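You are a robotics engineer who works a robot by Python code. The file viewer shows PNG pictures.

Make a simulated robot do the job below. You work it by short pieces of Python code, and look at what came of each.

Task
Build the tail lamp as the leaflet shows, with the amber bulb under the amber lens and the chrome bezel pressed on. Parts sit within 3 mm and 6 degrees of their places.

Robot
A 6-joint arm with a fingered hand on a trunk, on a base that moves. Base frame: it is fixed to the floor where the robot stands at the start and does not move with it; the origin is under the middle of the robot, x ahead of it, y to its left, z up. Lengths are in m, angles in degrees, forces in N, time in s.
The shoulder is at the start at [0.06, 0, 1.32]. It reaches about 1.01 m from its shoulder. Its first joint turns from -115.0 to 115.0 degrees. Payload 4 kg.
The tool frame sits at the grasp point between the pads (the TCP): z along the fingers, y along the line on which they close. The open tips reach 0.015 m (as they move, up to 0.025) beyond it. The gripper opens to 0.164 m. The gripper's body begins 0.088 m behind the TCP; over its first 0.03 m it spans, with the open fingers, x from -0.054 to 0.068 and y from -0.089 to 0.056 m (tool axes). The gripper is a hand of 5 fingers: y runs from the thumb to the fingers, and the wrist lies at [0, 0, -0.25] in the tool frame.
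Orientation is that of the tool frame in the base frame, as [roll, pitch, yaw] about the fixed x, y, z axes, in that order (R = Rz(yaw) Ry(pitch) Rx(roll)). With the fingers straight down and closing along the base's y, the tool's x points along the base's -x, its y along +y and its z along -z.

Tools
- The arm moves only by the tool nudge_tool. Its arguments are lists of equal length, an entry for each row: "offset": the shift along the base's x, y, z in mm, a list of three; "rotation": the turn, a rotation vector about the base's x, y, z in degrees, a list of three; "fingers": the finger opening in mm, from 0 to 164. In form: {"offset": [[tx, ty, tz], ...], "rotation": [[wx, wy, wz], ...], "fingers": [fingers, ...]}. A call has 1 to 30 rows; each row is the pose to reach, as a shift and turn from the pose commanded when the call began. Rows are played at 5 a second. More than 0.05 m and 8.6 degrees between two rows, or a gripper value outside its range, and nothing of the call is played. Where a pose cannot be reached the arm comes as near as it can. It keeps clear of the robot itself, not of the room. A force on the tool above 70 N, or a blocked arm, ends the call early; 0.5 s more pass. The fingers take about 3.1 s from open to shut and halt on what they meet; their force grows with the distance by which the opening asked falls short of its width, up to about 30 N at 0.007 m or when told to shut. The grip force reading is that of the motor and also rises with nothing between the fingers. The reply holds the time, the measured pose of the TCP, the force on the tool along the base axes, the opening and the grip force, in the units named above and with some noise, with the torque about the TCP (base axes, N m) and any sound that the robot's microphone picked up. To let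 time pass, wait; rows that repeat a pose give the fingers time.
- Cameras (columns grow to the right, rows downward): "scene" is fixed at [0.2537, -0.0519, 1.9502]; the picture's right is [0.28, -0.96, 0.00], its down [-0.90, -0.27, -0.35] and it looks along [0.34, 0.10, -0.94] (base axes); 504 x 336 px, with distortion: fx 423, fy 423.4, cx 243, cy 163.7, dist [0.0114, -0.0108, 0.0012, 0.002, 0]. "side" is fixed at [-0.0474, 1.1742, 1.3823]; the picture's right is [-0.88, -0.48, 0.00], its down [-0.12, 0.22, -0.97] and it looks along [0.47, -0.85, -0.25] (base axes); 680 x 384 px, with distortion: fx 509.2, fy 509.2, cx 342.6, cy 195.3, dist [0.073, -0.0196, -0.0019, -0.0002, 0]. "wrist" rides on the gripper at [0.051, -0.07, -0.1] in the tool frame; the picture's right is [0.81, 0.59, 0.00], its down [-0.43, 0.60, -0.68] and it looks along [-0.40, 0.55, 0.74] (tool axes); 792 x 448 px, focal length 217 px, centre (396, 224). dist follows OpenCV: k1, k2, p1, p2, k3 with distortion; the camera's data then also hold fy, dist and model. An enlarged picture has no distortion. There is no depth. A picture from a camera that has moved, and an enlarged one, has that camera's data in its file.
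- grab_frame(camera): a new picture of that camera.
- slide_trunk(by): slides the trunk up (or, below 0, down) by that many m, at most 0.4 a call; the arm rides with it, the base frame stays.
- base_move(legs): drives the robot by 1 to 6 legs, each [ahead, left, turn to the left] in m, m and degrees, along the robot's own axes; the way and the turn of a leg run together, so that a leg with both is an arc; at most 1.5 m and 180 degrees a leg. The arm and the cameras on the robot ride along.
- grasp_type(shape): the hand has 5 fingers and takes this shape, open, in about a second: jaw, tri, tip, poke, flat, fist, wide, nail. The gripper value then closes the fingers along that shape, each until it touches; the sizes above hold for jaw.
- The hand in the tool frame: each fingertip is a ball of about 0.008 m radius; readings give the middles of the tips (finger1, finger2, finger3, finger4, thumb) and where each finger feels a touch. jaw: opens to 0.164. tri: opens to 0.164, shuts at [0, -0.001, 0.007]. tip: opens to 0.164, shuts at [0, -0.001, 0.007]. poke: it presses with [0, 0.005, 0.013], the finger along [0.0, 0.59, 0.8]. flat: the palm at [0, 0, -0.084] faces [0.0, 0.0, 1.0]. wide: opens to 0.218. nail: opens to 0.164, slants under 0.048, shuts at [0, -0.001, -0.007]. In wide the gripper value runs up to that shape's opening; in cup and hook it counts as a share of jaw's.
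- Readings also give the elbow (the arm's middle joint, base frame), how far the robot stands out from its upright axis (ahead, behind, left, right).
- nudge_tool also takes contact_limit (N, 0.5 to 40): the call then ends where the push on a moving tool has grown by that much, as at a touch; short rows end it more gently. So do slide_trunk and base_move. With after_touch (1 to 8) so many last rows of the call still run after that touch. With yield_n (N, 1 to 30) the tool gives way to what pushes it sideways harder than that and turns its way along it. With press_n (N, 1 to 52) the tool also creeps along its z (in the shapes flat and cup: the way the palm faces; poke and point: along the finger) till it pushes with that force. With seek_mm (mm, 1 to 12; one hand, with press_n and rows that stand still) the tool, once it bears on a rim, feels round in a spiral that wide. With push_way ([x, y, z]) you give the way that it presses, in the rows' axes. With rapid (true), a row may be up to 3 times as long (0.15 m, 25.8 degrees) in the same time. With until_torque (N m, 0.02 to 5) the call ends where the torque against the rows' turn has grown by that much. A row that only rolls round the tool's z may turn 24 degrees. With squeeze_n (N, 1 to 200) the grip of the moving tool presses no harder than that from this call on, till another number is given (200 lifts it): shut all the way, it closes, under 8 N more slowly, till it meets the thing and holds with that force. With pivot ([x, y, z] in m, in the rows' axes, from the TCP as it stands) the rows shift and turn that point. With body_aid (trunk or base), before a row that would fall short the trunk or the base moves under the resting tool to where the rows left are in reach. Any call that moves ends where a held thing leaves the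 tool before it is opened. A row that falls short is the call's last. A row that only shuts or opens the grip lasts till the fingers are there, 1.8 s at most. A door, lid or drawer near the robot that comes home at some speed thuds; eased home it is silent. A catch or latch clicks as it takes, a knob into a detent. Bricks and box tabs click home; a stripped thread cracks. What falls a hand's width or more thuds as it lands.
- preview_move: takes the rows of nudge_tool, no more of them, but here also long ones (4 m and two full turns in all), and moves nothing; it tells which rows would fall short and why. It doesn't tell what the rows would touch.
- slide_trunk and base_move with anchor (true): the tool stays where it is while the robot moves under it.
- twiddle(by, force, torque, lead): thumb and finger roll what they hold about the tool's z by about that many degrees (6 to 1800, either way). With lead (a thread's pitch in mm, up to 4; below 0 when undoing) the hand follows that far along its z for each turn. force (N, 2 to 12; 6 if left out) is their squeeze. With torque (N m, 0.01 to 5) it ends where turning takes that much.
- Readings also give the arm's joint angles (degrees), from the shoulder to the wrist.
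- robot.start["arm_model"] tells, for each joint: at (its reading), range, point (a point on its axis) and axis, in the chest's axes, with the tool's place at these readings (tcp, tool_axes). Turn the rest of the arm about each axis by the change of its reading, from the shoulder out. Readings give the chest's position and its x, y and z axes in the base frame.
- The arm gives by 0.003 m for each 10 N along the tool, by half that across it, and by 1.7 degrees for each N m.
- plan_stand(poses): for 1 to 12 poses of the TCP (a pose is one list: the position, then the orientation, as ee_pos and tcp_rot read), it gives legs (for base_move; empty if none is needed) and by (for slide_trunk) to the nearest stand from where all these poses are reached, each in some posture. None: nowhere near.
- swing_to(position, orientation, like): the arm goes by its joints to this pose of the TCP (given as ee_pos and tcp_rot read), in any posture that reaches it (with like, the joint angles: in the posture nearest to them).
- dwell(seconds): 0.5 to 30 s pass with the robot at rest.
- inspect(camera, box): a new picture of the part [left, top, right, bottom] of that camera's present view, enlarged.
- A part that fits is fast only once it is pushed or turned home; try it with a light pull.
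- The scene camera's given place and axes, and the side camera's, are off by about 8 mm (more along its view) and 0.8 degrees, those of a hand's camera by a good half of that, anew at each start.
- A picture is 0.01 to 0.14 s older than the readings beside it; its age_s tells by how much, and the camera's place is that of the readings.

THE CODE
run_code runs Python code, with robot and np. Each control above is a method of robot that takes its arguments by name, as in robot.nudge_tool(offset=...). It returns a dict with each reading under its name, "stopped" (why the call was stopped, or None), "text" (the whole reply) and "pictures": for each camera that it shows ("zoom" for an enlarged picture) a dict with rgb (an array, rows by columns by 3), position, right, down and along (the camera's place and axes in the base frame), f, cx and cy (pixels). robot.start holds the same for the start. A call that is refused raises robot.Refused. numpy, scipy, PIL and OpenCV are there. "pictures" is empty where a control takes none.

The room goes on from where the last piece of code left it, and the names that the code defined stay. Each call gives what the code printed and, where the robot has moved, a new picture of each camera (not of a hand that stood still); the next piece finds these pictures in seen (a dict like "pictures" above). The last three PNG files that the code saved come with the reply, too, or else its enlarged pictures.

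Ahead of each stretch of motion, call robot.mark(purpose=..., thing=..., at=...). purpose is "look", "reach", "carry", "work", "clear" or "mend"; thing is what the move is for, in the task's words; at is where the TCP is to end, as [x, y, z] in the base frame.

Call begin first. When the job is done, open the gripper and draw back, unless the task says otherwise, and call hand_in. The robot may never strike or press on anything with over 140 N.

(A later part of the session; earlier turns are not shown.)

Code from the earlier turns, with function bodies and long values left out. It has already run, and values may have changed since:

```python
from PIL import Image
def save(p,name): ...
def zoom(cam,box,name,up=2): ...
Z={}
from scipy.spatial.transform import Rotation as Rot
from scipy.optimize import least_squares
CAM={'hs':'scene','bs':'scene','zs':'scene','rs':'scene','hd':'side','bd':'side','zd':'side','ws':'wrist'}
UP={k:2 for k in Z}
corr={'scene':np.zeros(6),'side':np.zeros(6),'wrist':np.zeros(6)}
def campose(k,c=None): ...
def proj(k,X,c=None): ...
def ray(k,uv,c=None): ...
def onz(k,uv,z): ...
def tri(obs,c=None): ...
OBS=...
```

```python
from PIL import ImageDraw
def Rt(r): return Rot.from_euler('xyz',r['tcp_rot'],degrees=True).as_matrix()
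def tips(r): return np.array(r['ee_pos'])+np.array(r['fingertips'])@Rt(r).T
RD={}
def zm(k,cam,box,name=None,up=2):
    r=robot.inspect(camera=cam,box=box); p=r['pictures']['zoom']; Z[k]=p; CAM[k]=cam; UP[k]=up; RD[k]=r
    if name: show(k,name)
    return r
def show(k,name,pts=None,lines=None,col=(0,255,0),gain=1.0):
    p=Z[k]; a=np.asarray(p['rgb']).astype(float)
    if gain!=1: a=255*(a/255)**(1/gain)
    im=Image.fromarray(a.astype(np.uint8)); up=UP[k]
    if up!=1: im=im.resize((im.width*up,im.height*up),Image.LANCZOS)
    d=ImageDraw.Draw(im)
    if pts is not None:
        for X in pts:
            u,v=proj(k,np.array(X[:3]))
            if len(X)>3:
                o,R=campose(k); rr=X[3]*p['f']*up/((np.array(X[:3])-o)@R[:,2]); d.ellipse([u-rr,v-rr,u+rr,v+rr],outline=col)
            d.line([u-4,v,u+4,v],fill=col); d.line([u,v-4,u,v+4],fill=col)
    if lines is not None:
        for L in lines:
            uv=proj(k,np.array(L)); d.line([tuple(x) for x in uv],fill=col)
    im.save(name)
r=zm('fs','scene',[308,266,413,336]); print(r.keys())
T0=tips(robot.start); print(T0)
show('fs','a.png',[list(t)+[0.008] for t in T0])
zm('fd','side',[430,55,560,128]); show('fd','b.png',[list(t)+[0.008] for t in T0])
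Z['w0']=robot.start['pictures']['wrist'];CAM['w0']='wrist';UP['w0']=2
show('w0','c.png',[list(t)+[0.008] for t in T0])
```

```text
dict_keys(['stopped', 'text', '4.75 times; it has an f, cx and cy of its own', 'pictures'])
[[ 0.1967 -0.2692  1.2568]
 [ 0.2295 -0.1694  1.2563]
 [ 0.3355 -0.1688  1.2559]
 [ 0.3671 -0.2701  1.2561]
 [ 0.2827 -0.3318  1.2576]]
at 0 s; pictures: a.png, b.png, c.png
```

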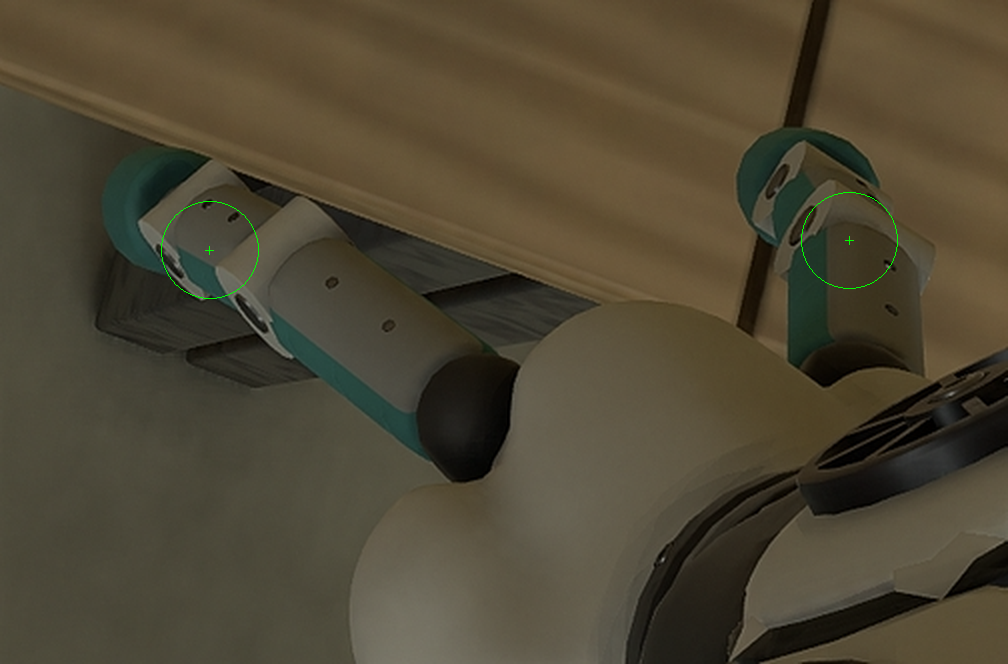

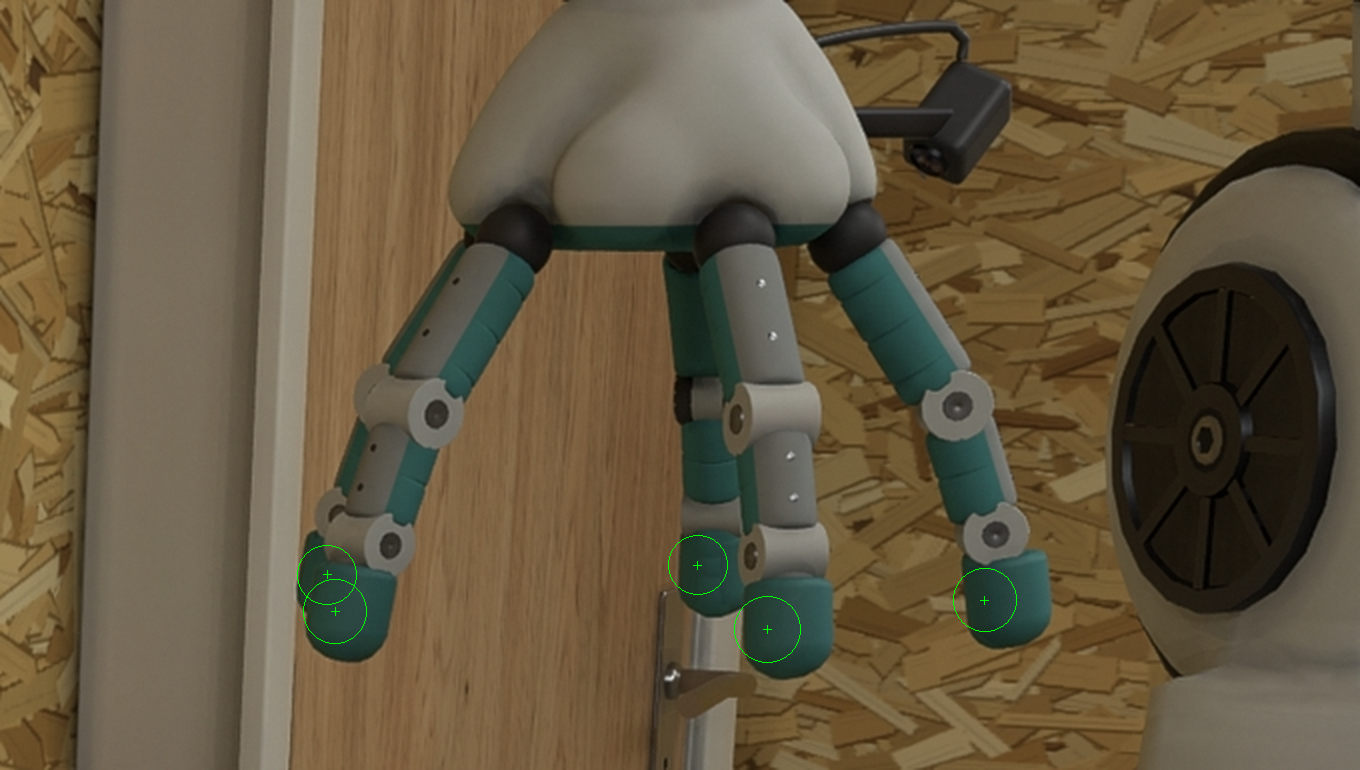

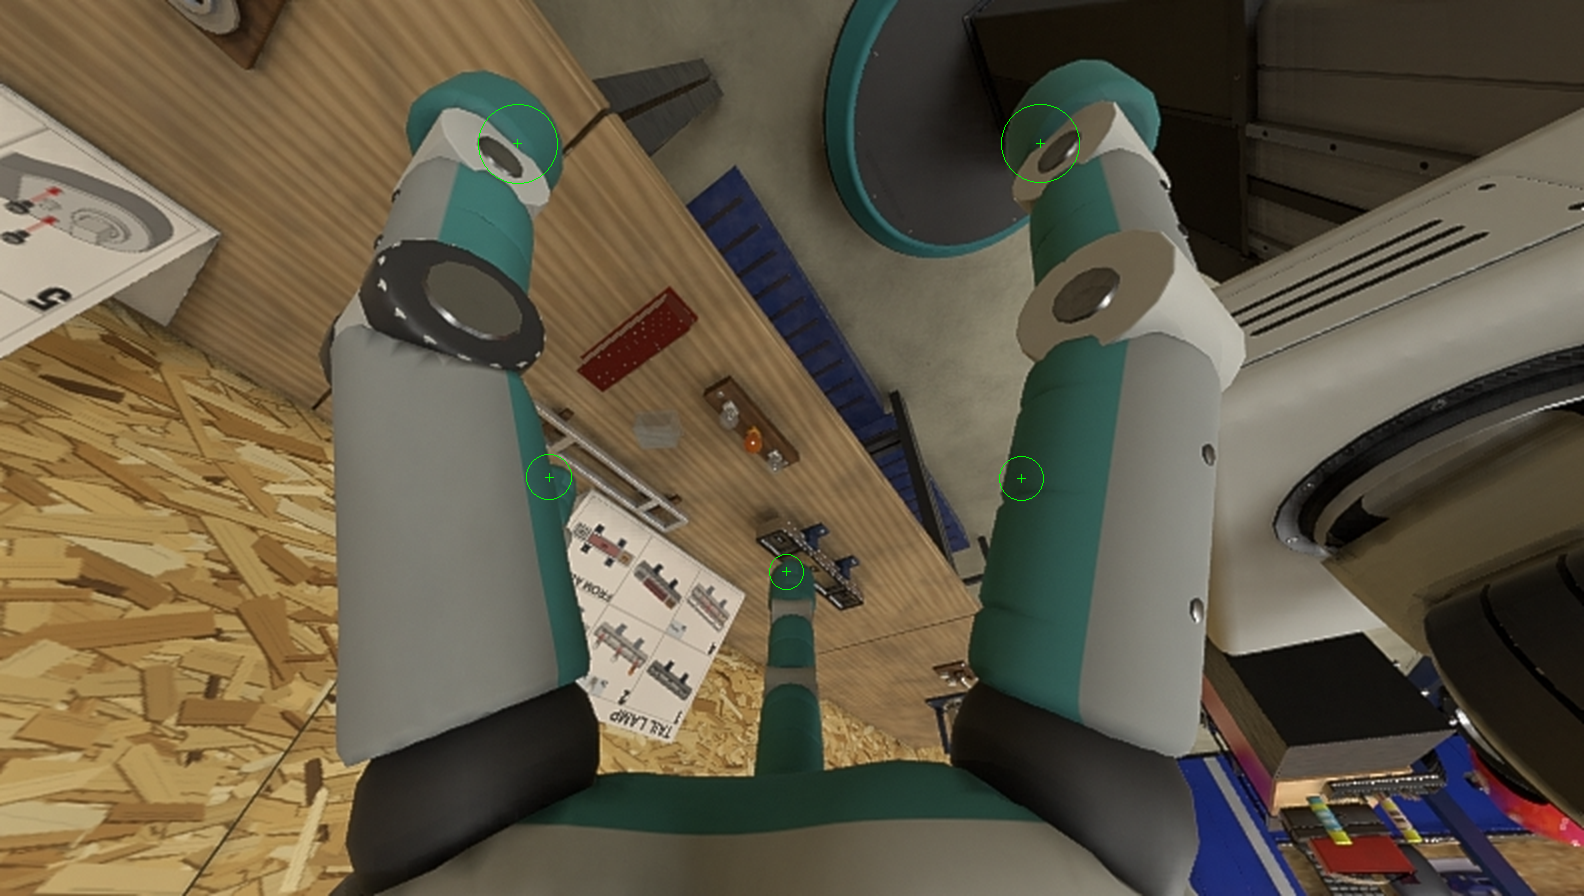

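```python
def outw(r,d=0.002):
    t=np.array(r['fingertips']).copy(); n=t[:,:2]/np.linalg.norm(t[:,:2],axis=1)[:,None]; t[:,:2]+=d*n; t[:,2]-=0.002
    return np.array(r['ee_pos'])+t@Rt(r).T
V0=outw(robot.start)
KNOWN=[('fd',V0[0],(1008,606),8),('fd',V0[1],(789,634),8),('fd',V0[2],(347,618),8),('fd',V0[4],(717,575),8),
       ('fs',V0[2],(168,211),12),('fs',V0[3],(805,192),12),('w0',V0[2],(793,586),5),('w0',V0[0],(1082,132),10),('w0',V0[4],(484,142),10)]
LEVEL=[['boltL','boltR'],['rackL','rackR'],['bL','bA','bR'],['redFL','redFR','redNL','redNR','ambFL','ambFR','ambNL','ambNR','clF','clL','clN','clR'],['bzFL','bzNL','bzFR','bzNR']]
P={}
def BA(verbose=True):
    names=[n for n in OBS if len(OBS[n])>1]; cams=list(corr)
    x0=np.concatenate([corr[c] for c in cams]+[tri(OBS[n]) for n in names])
    def un(x): return {c:x[6*i:6*i+6] for i,c in enumerate(cams)}, {n:x[6*len(cams)+3*i:6*len(cams)+3*i+3] for i,n in enumerate(names)}
    def f(x):
        c,p=un(x); res=[]
        for cn in cams:
            s=0.6 if cn=='wrist' else 1
            res+=list(c[cn][:3]/(np.array([.005,.005,.008])*s))+list(c[cn][3:]/(np.radians(.5)*s))
        for k in Z:
            ns=[n for n in names if k in OBS[n]]
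            if ns: res+=list(((proj(k,np.array([p[n] for n in ns]),c)-np.array([OBS[n][k] for n in ns]))/SIG.get(k,2.0)).ravel())
        for k,X,uv,s in KNOWN: res+=list((proj(k,X,c)-uv)/s)
        for L in LEVEL:
            z=np.array([p[n][2] for n in L if n in p]); res+=list((z-z.mean())/0.0004)
        return np.array(res)
    s=least_squares(f,x0,x_scale=0.001,loss='soft_l1',f_scale=2); c,p=un(s.x); corr.update(c); P.update(p)
    if verbose:
        for cn in cams: print(cn,c[cn][:3]*1000,np.degrees(c[cn][3:]))
        for n in names: print(n,p[n],{k:np.round(proj(k,p[n])-uv).astype(int).tolist() for k,uv in OBS[n].items()})
        print([np.round(proj(k,X)-uv).tolist() for k,X,uv,s in KNOWN])
SIG={}
BA()
```

```text
scene [  6.9906  -0.6447 -12.4646] [-0.1959 -0.2394  0.1796]
side [4.1678 4.1962 0.2756] [ 0.4183 -0.3869  0.3165]
wrist [-0.5764 -3.1216  3.8032] [-0.5046 -0.5807  0.4343]
boltL [0.5842 0.3641 0.8892] {'hs': [0, 0], 'hd': [0, 0], 'ws': [-2, 1]}
boltR [0.5769 0.241  0.8891] {'hs': [0, -1], 'hd': [1, 0], 'ws': [-1, 1]}
rackL [0.5165 0.0536 0.8991] {'bs': [0, 0], 'bd': [0, 0], 'ws': [-1, 0]}
rackR [ 0.5069 -0.0976  0.899 ] {'bs': [0, 2], 'bd': [-2, -1], 'ws': [1, -1]}
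bL [0.515  0.0292 0.9245] {'bs': [1, 1], 'bd': [0, 0], 'ws': [0, 2]}
bA [ 0.512  -0.0223  0.9247] {'bs': [1, 0], 'bd': [0, 0], 'ws': [1, 0]}
bR [ 0.5091 -0.0737  0.9246] {'bs': [1, 0], 'bd': [-1, 0], 'ws': [2, -1]}
redFL [ 0.6159 -0.1943  0.9115] {'rs': [1, 0], 'bd': [0, 0], 'ws': [1, 0]}
redFR [ 0.6149 -0.2337  0.9115] {'rs': [0, 1], 'bd': [-2, 0], 'ws': [0, -1]}
redNL [ 0.4649 -0.1901  0.9116] {'rs': [1, -1], 'bd': [2, 2], 'ws': [0, 3]}
redNR [ 0.4643 -0.229   0.9115] {'rs': [0, 0], 'bd': [0, 0], 'ws': [0, 0]}
redfNL [ 0.461  -0.1857  0.8826] {'rs': [1, 0], 'bd': [1, 0], 'ws': [0, 1]}
redfNR [ 0.4598 -0.2328  0.8822] {'rs': [-1, 0], 'bd': [0, 0], 'ws': [-1, -1]}
ambFL [ 0.9045 -0.2179  0.9113] {'zs': [-1, -1], 'zd': [0, -1]}
ambFR [ 0.9113 -0.2569  0.9115] {'zs': [0, 1], 'zd': [-1, 0]}
ambNL [ 0.8537 -0.2269  0.9115] {'zs': [0, 0], 'zd': [0, 0]}
ambNR [ 0.8611 -0.2658  0.9115] {'zs': [0, 0], 'zd': [0, 1]}
clF [ 0.6538 -0.1003  0.9112] {'bs': [0, -1], 'bd': [1, -1], 'ws': [2, 2]}
clL [ 0.6105 -0.0733  0.9114] {'bs': [-1, 1], 'bd': [-1, -1], 'ws': [-3, 0]}
clN [ 0.5902 -0.1052  0.9116] {'bs': [-2, 4], 'bd': [-3, 0], 'ws': [-4, -3]}
clR [ 0.6334 -0.1326  0.9114] {'bs': [-1, -3], 'bd': [3, 0], 'ws': [-1, -1]}
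sockM [0.633  0.2999 0.9147] {'hs': [0, -4], 'hd': [1, 0], 'ws': [2, -1]}
bzFL [0.7817 0.0538 0.9016] {'zs': [0, 2], 'zd': [-1, -1]}
bzNL [0.7403 0.0551 0.9017] {'zs': [0, 1], 'zd': [0, 0]}
bzFR [ 0.7655 -0.2307  0.9016] {'zs': [0, 0], 'zd': [0, 0]}
bzNR [ 0.7241 -0.2273  0.9017] {'zs': [0, -1], 'zd': [0, 1]}
[[3.0, -2.0], [-1.0, -0.0], [-2.0, 1.0], [1.0, -4.0], [-0.0, -6.0], [7.0, 1.0], [0.0, -3.0], [-7.0, -5.0], [11.0, -6.0]]
at 0 s; pictures: none, as the robot has not moved
```

```python
zm('h1','scene',[98,100,182,156]); show('h1','a.png',gain=1.7)
zm('h2','scene',[140,118,224,174]); show('h2','b.png',gain=1.7)
show('hd','c.png',gain=1.7)
```

```text
at 0 s; pictures: a.png, b.png, c.png
```

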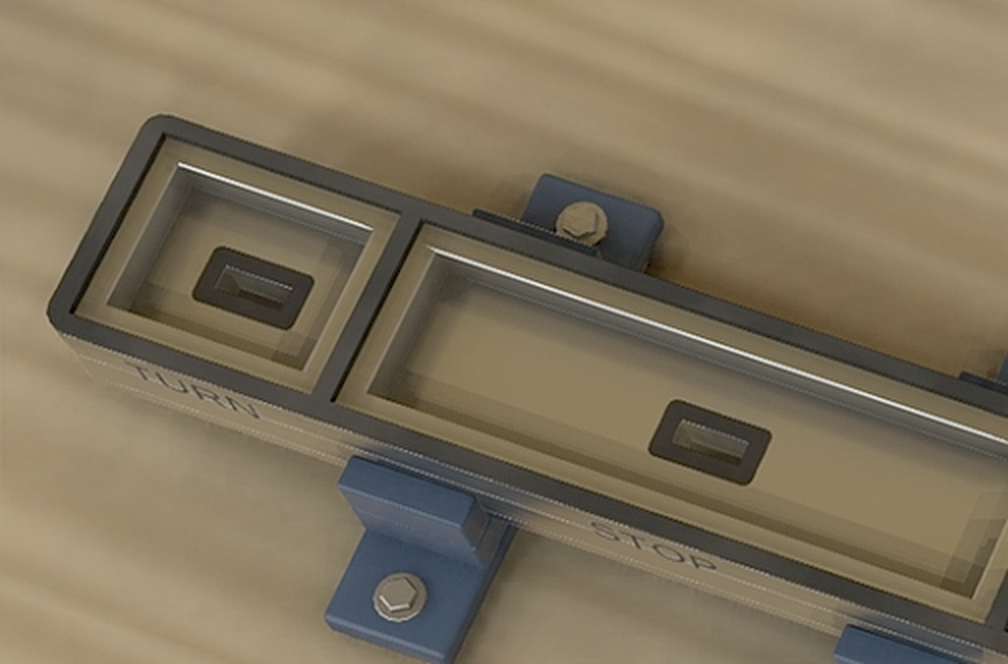

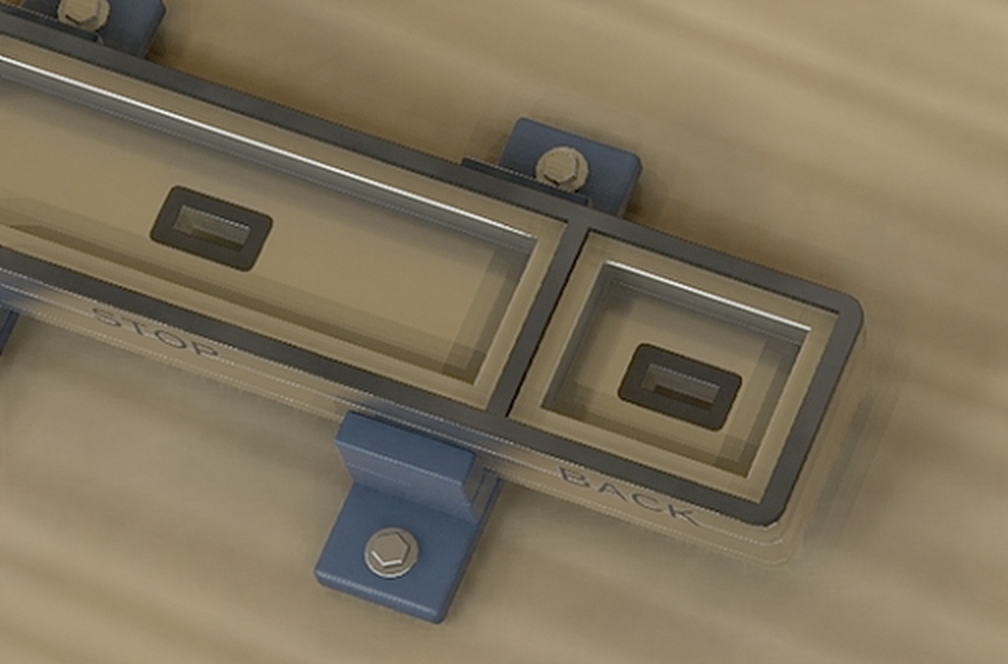

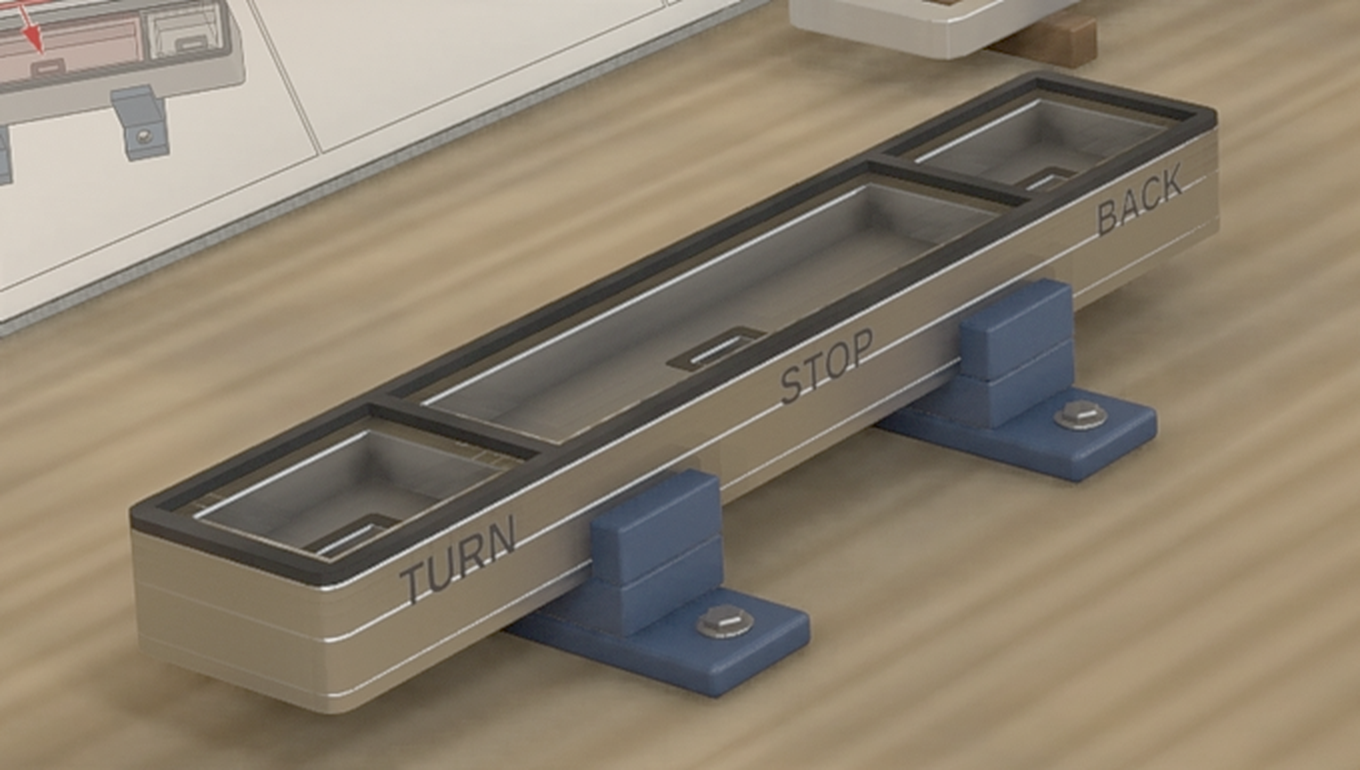

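```python
OBS.update({
'p1FL':{'h1':(178,164),'hd':(195,517)},'p1FR':{'h1':(373,229),'hd':(368,431)},'p1NL':{'h1':(106,304),'hd':(331,561)},'p1NR':{'h1':(304,370),'hd':(503,470)},
'p2FL':{'h1':(432,248),'hd':(421,404)},'p2FR':{'h2':(537,238),'hd':(866,184)},'p2NL':{'h1':(367,393),'hd':(560,443)},'p2NR':{'h2':(476,385),'hd':(1001,214)},
'p3FL':{'h2':(607,262),'hd':(914,162)},'p3FR':{'h2':(810,329),'hd':(1040,99)},'p3NR':{'h2':(748,478),'hd':(1171,126)},
'g1FL':{'h1':(163,133),'hd':(159,511)},'g1FR':{'h1':(402,214),'hd':(372,403)},'g1NR':{'h1':(312,394),'hd':(545,455)},'g1NL':{'h1':(70,313),'hd':(327,568)},
'g3FR':{'h2':(840,313),'hd':(1035,78)},'g3NR':{'h2':(760,504),'hd':(1200,111)},'g2FR':{'h2':(569,221),'hd':(868,161)},'g2NR':{'h2':(487,411),'hd':(1035,201)},
'sockM':{'h1':(711,443),'h2':(211,228),'hd':(718,349),'ws':(1037,728)},
})
LEVEL+= [[n for n in OBS if n[0]=='p'],[n for n in OBS if n[0]=='g']]
BA(False)
for n in OBS:
    if n[0] in 'pgs': print(n,P[n],{k:np.round(proj(k,P[n])-uv).astype(int).tolist() for k,uv in OBS[n].items()})
zs=P['sockM'][2]
for k,uv in [('h1',(253,288)),('h1',(711,443)),('h2',(211,228)),('h2',(680,387))]: print(onz(k,uv,zs))
print('slot',[onz('h2',uv,zs) for uv in [(183,204),(250,226),(240,251),(172,228)]])
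print('ring',[onz('h2',uv,zs) for uv in [(172,184),(275,218),(251,273),(148,238)]])
show('bd','a.png',[list(P[n])+[0.012] for n in ['bL','bA','bR']],gain=1.4)
zm('b1','scene',[220,183,304,239]); show('b1','b.png',gain=1.5)
zm('wb','wrist',[335,175,415,250]); show('wb','c.png',gain=1.5)
```

```text
sockM [0.6321 0.3002 0.9154] {'h1': [-1, -3], 'h2': [1, -2], 'hd': [6, 1], 'ws': [3, -1]}
p1FL [0.6589 0.439  0.9263] {'h1': [0, 1], 'hd': [0, 0]}
p1FR [0.6562 0.3896 0.9262] {'h1': [0, 0], 'hd': [0, 0]}
p1NL [0.6213 0.4413 0.9261] {'h1': [0, 0], 'hd': [0, -1]}
p1NR [0.6187 0.3915 0.9262] {'h1': [0, -1], 'hd': [0, 0]}
p2FL [0.6551 0.3743 0.9264] {'h1': [1, 1], 'hd': [-1, 1]}
p2FR [0.6464 0.225  0.9262] {'h2': [0, -2], 'hd': [2, 0]}
p2NL [0.6171 0.3754 0.9262] {'h1': [0, 1], 'hd': [-1, 0]}
p2NR [0.6082 0.226  0.9262] {'h2': [0, 1], 'hd': [-1, 0]}
p3FL [0.645  0.2078 0.9261] {'h2': [0, -1], 'hd': [1, 0]}
p3FR [0.6422 0.1587 0.9262] {'h2': [0, 0], 'hd': [0, 0]}
p3NR [0.6038 0.1604 0.9264] {'h2': [1, 2], 'hd': [-2, 1]}
g1FL [0.664  0.444  0.9288] {'h1': [0, 2], 'hd': [-2, -1]}
g1FR [0.6605 0.3832 0.929 ] {'h1': [0, 0], 'hd': [0, 1]}
g1NR [0.6123 0.3861 0.9288] {'h1': [0, 1], 'hd': [-1, -1]}
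g1NL [0.6164 0.4475 0.9285] {'h1': [-1, -2], 'hd': [1, -1]}
g3FR [0.647  0.153  0.9288] {'h2': [0, -2], 'hd': [2, 1]}
g3NR [0.5981 0.1555 0.9292] {'h2': [1, 0], 'hd': [0, 2]}
g2FR [0.6509 0.2184 0.9289] {'h2': [0, 0], 'hd': [0, 0]}
g2NR [0.6021 0.2209 0.9288] {'h2': [0, 0], 'hd': [0, 0]}
[0.6384 0.4153 0.9154]
[0.6314 0.2997 0.9154]
[0.6316 0.3001 0.9154]
[0.6244 0.1847 0.9154]
slot [array([0.6354, 0.3084, 0.9154]), array([0.6346, 0.2917, 0.9154]), array([0.6281, 0.2918, 0.9154]), array([0.6291, 0.3087, 0.9154])]
ring [array([0.6394, 0.3126, 0.9154]), array([0.638 , 0.2869, 0.9154]), array([0.6236, 0.2875, 0.9154]), array([0.6252, 0.3131, 0.9154])]
at 0 s; pictures: a.png, b.png, c.png
```

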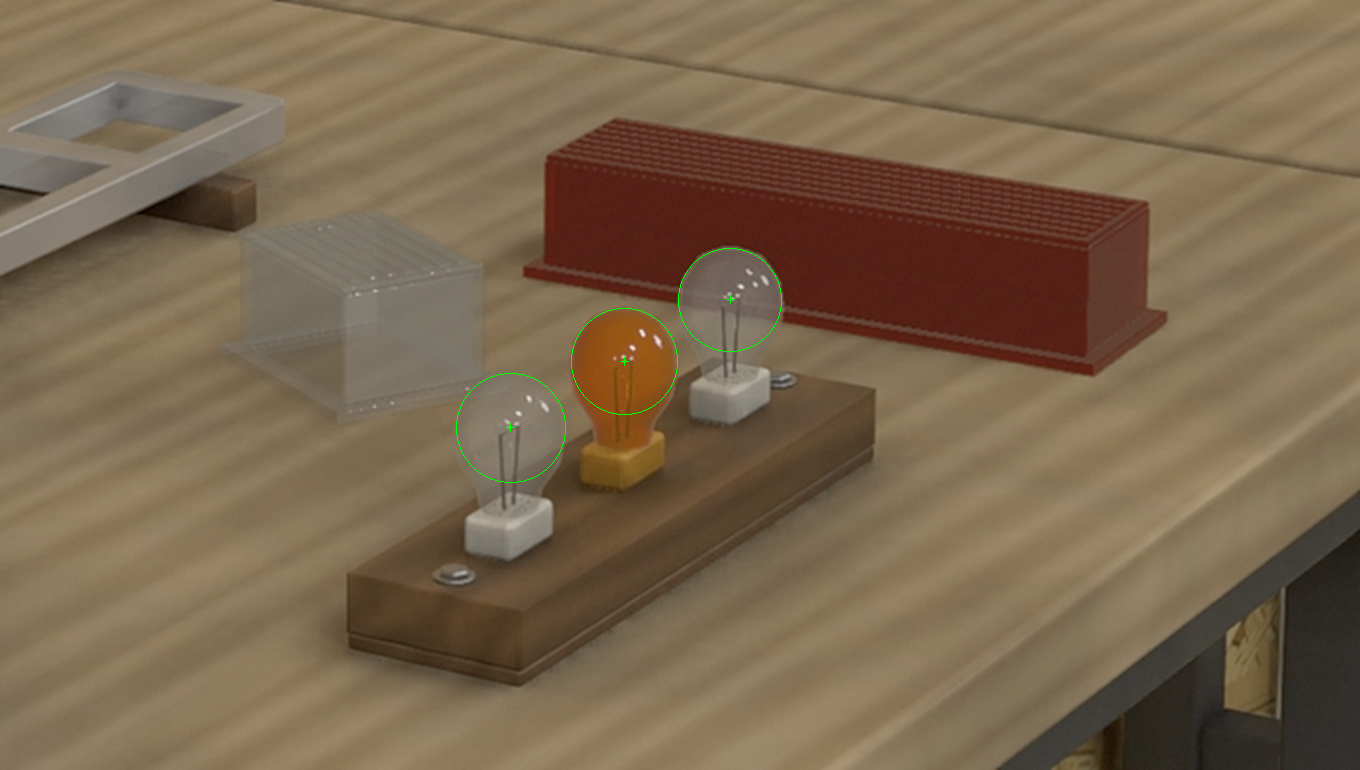

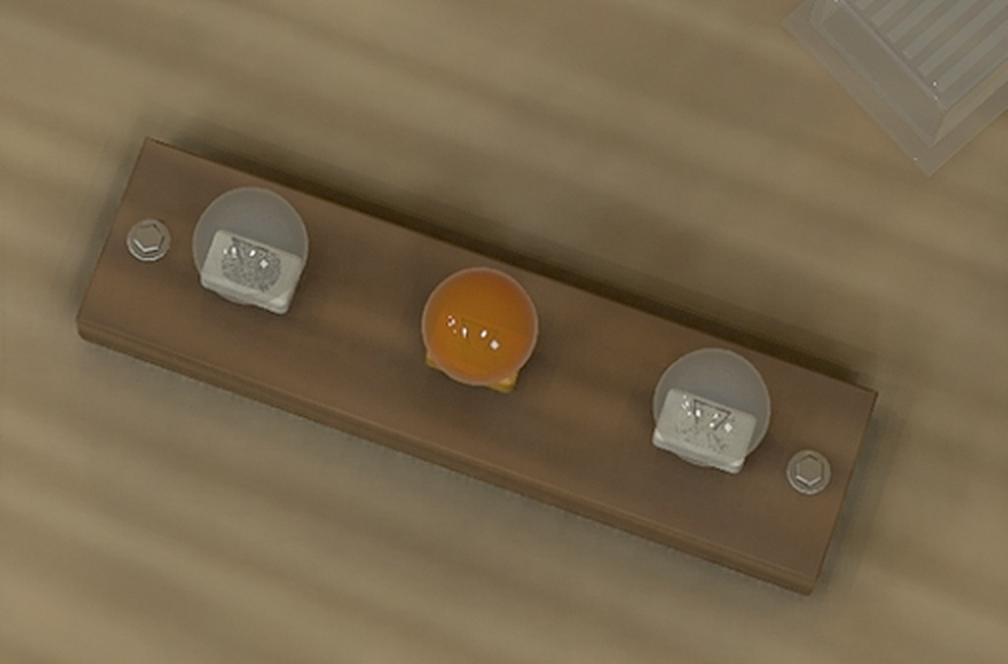

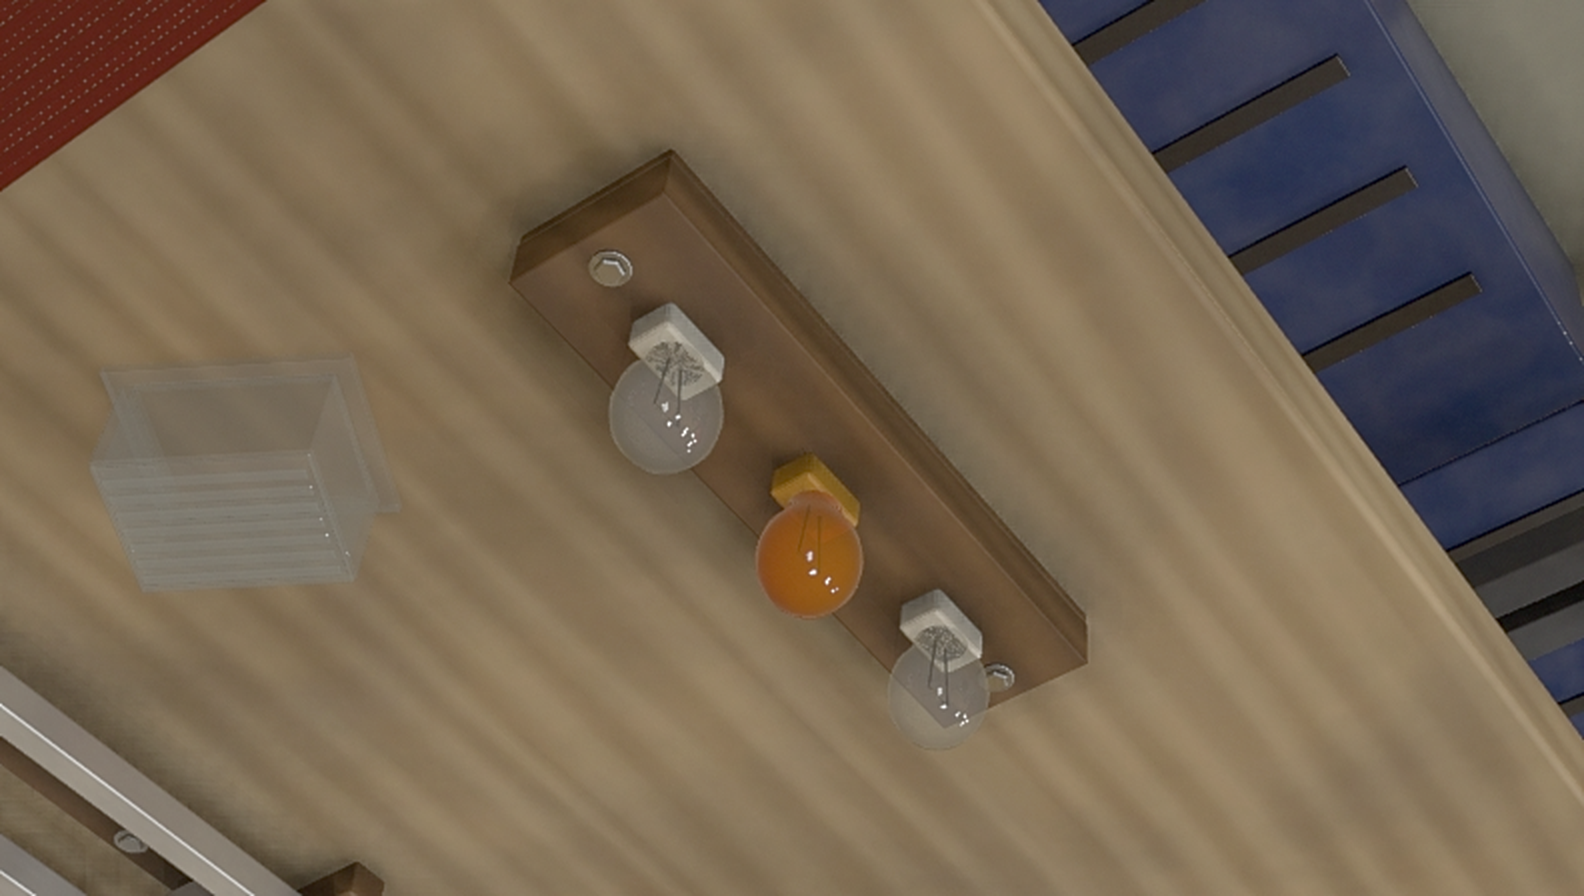

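```python
Z['s0']=robot.start['pictures']['scene'];CAM['s0']='scene';UP['s0']=1
Z['d0']=robot.start['pictures']['side'];CAM['d0']='side';UP['d0']=1
print('crate foot',onz('w0',(736,167),0),onz('w0',(968,548),0),onz('s0',(293,274),0),onz('s0',(150,232),0))
print('leg foot',onz('w0',(720,90),0),onz('w0',(703,60),0), onz('s0',(105,220),0))
print('table edge',onz('s0',(0,163),0.88),onz('s0',(200,230),0.88),onz('s0',(385,296),0.88))
print('leaflet foot',onz('zs',(450,190),0.88),onz('zs',(0,48),0.88))
def pose(p,yaw): return [p[0],p[1],p[2],180,0,yaw]
poses=[pose([.8827,-.2419,.905],190.1),pose([.8827,-.2419,.97],190.1),pose([.6384,.4153,1.02],86.5),pose([.6384,.4153,.94],86.5),pose([.512,-.022,.93],86.5),pose([.54,-.212,.9],178.3),pose([.753,-.087,.9],86.5)]
print(robot.plan_stand(poses=poses)['text'])
zm('u1','side',[300,150,680,384]); show('u1','a.png',gain=1.6)
zm('u2','scene',[100,200,400,336]); show('u2','b.png',gain=1.6)
```

```text
crate foot [ 0.4992 -0.2032  0.    ] [0.6712 1.8915 0.    ] [ 0.5024 -0.2092  0.    ] [0.4994 0.4783 0.    ]
leg foot [ 0.4238 -0.3454  0.    ] [ 0.4184 -0.4089  0.    ] [0.493  0.7029 0.    ]
table edge [0.4512 0.6997 0.88  ] [0.4298 0.1145 0.88  ] [ 0.4028 -0.3705  0.88  ]
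leaflet foot [ 0.8212 -0.0755  0.88  ] [0.833  0.1207 0.88  ]
legs: [[0.15, 0.0, 0.0]]
by: -0.1
at 0 s; pictures: scene, wrist, side, a.png, b.png
```

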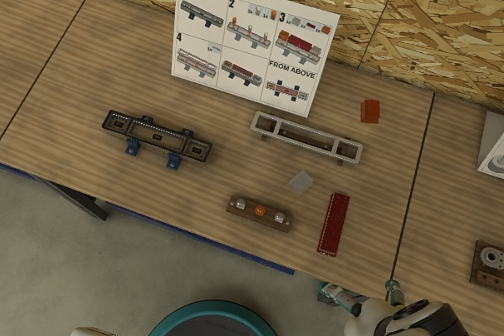

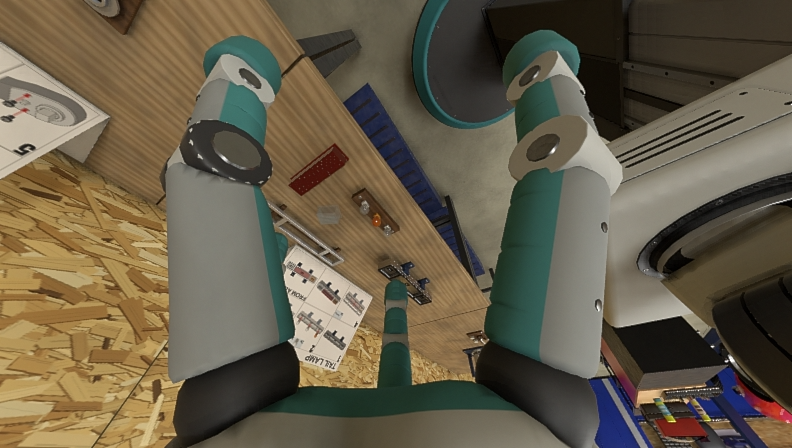

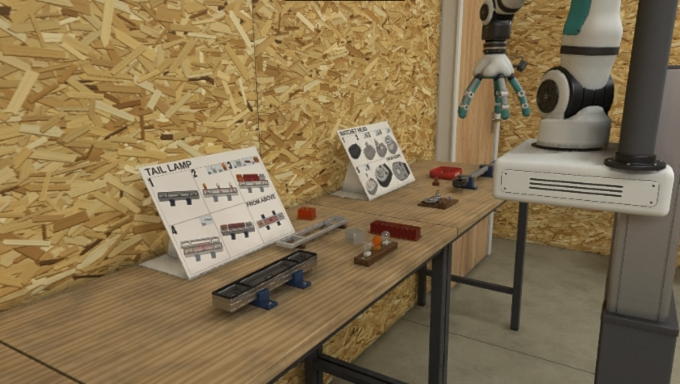

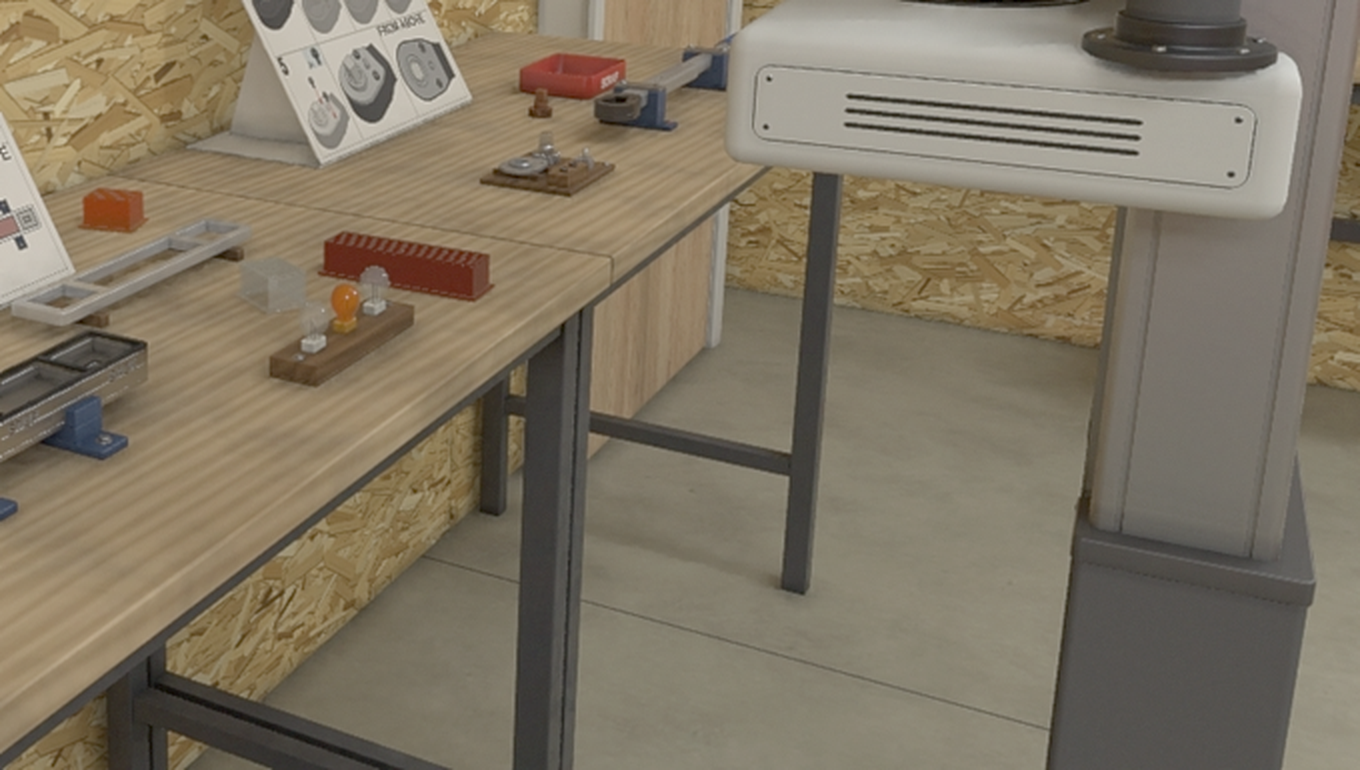

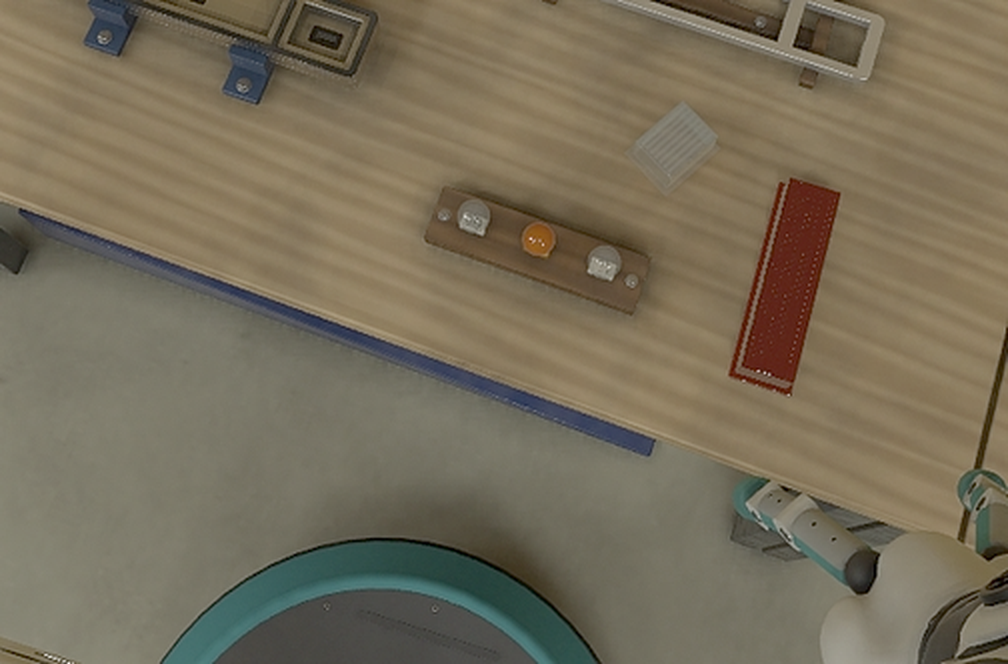

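```python
robot.mark(purpose='reach',thing='amber bulb',at=[0.512,-0.022,0.931])
r=robot.base_move(legs=[[0.15,0,0]]); print(r['text'])
r=robot.grasp_type(shape='tri'); print(r['text']); last=r
```

```text
t: 2.0
ee_pos: [0.43, -0.2424, 1.2642]
tcp_rot: [-179.8, -0.1, 179.9]
wrist_force: [-0.2, 0.5, -0.2]
ft_torque: [-0.03, -0.01, -0.02]
width: 0.1641
grasp_force: 0.1
shape: jaw
fingertips: [[0.0856, -0.0274, 0.0071], [0.0528, 0.0724, 0.0074], [-0.0532, 0.073, 0.0076], [-0.0848, -0.0283, 0.0075], [-0.0004, -0.09, 0.0063]]
joint angles: [47.6, -13.7, 0.0, 132.1, 0.0, 61.6, -137.6]
elbow: [0.1773, 0.0322, 1.6717]
trunk travel left (down, up): [-0.848, 0.142]
robot x, y, heading: [0.1495, -0.0027, 0.0]
stands out: [0.379, 0.331, 0.308, 0.341]
chest position: [0.1478, -0.0003, 1.3193]
chest axes: [[1.0, -0.0014, -0.0005], [0.0014, 1.0, -0.0003], [0.0005, 0.0003, 1.0]]
t: 2.9
ee_pos: [0.4302, -0.2419, 1.2643]
tcp_rot: [-179.9, -0.1, 179.9]
wrist_force: [1.0, 0.1, -0.1]
ft_torque: [-0.01, 0.01, -0.03]
width: 0.1641
grasp_force: 0.2
shape: tri
fingertips: [[0.1088, -0.0343, -0.0076], [0.0528, 0.0724, 0.0074], [-0.0532, 0.073, 0.0076], [-0.1084, -0.0348, -0.007], [-0.0004, -0.09, 0.0063]]
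joint angles: [47.6, -13.7, 0.0, 132.1, 0.0, 61.6, -137.6]
elbow: [0.1773, 0.0322, 1.6717]
trunk travel left (down, up): [-0.848, 0.142]
robot x, y, heading: [0.1495, -0.0027, 0.0]
stands out: [0.403, 0.331, 0.308, 0.342]
chest position: [0.1474, -0.0003, 1.3193]
chest axes: [[1.0, -0.0014, -0.0001], [0.0014, 1.0, -0.0004], [0.0001, 0.0004, 1.0]]
at 3 s; pictures: scene, wrist, side
```

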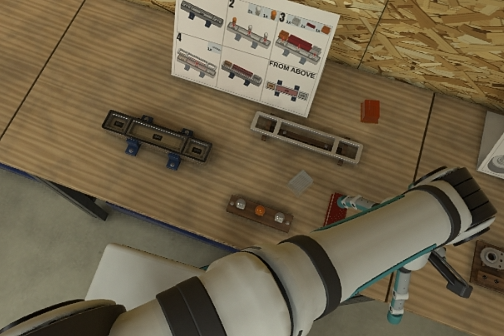

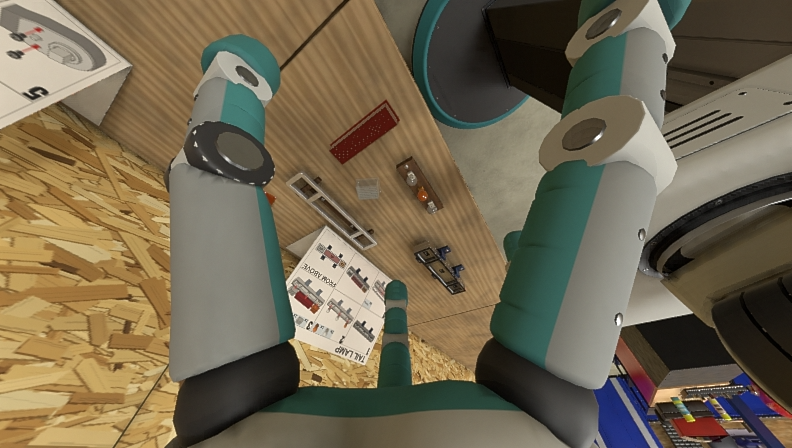

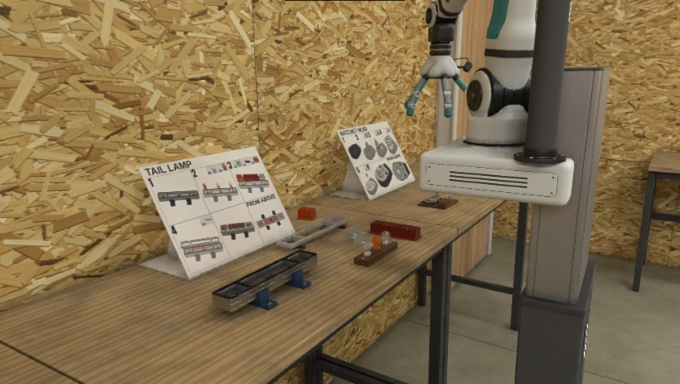

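```python
for i in range(4):
    g=robot.grab_frame(camera='wrist'); p=g['pictures']['wrist']; print(g['text'][:100],p['position'],p['along'],p['right'])
zm('w1','wrist',[280,95,480,305]); show('w1','a.png',[P[n] for n in P],gain=1.4)
from scipy.interpolate import CubicSpline
def Ryaw(y): return Rot.from_euler('xyz',[180,0,y],degrees=True)
class S: pass
st=S(); st.p=np.array([0.4301,-0.2421,1.2642]); st.R=Rot.from_euler('xyz',[-179.87,-0.1,179.9],degrees=True); st.f=164.
def build(wps,Rend=None,f=None,v=0.2,w=38,blend=0.04,rot_span=(0,1),f_span=(0,1),minrows=2):
    pts=[st.p]+[np.array(x,float) for x in wps]
    dense=[pts[0]]
    for i in range(1,len(pts)):
        if i<len(pts)-1:
            a,b,c=pts[i-1],pts[i],pts[i+1]; la,lc=np.linalg.norm(a-b),np.linalg.norm(c-b)
            bl=blend[i-1] if np.ndim(blend) else blend
            ra=min(bl,la*(0.5 if i>1 else 0.95)); rc=min(bl,lc*(0.5 if i<len(pts)-2 else 0.95))
            A=b+(a-b)/la*ra; C=b+(c-b)/lc*rc
            dense+=list(np.linspace(dense[-1],A,20)[1:])
            for t in np.linspace(0,1,20)[1:]: dense.append((1-t)**2*A+2*t*(1-t)*b+t*t*C)
        else: dense+=list(np.linspace(dense[-1],pts[i],20)[1:])
    dense=np.array(dense); s=np.r_[0,np.cumsum(np.linalg.norm(np.diff(dense,axis=0),axis=1))]; L=s[-1]
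    rv=np.zeros(3) if Rend is None else (Rend*st.R.inv()).as_rotvec(degrees=True)
    f=st.f if f is None else f
    for n in range(minrows,31):
        t=np.arange(1,n+1)/n; a=0.2
        u=np.where(t<a,t*t/(2*a*(1-a)),np.where(t>1-a,1-(1-t)**2/(2*a*(1-a)),(t-a/2)/(1-a)))
        X=np.stack([np.interp(u*L,s,dense[:,j]) for j in range(3)],1) if L>1e-9 else np.tile(dense[0],(n,1))
        ur=np.clip((u-rot_span[0])/(rot_span[1]-rot_span[0]),0,1); uf=np.clip((u-f_span[0])/(f_span[1]-f_span[0]),0,1)
        dl=np.linalg.norm(np.diff(np.vstack([st.p,X]),axis=0),axis=1).max(); da=np.diff(np.r_[0,ur]).max()*np.linalg.norm(rv)
        if dl<=v*0.2 and da<=w*0.2: break
    assert dl<0.0499 and da<8.55,(dl,da)
    return dict(offset=((X-st.p)*1000).tolist(),rotation=np.outer(ur,rv).tolist(),fingers=(st.f+(f-st.f)*uf).tolist())
def brief(r):
    print({k:r[k] for k in r if k in ('stopped','t','ee_pos','tcp_rot','wrist_force','ft_torque','width','grasp_force','fingertips','joint angles') or k not in robot.start})
def play(rows,**kw):
    global last
    r=robot.nudge_tool(**rows,**kw); last=r
    if r['stopped'] or any(k in kw for k in ('press_n','yield_n','seek_mm')):
        st.p=np.array(r['ee_pos']); st.R=Rot.from_euler('xyz',r['tcp_rot'],degrees=True)
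    else:
        st.p=st.p+np.array(rows['offset'][-1])/1000; st.R=Rot.from_rotvec(rows['rotation'][-1],degrees=True)*st.R
    st.f=rows['fingers'][-1]
    brief(r); return r
rows=build([[0.512,-0.0223,1.08],[0.512,-0.0223,0.985]],Ryaw(86.5),f=46,blend=0.08,rot_span=(0,0.9))
print(len(rows['offset'])); print(robot.preview_move(**rows)['text'])
```

```text
taken [ 0.3777 -0.3118  1.3644] [ 0.3979  0.5465 -0.7369] [-0.8092  0.5875 -0.0012]
taken [ 0.3777 -0.3118  1.3644] [ 0.3979  0.5465 -0.7369] [-0.8092  0.5875 -0.0012]
taken [ 0.3777 -0.3118  1.3644] [ 0.3979  0.5465 -0.7369] [-0.8092  0.5875 -0.0012]
taken [ 0.3777 -0.3118  1.3644] [ 0.3979  0.5465 -0.7369] [-0.8092  0.5875 -0.0012]
18
every row is in reach
fingertips at the last pose, as now bent (base frame): [[0.483, 0.088, 0.992], [0.587, 0.025, 0.978], [0.581, -0.081, 0.978], [0.47, -0.13, 0.992], [0.421, -0.018, 0.978]]
at 3 s; pictures: scene, wrist, side, a.png
```

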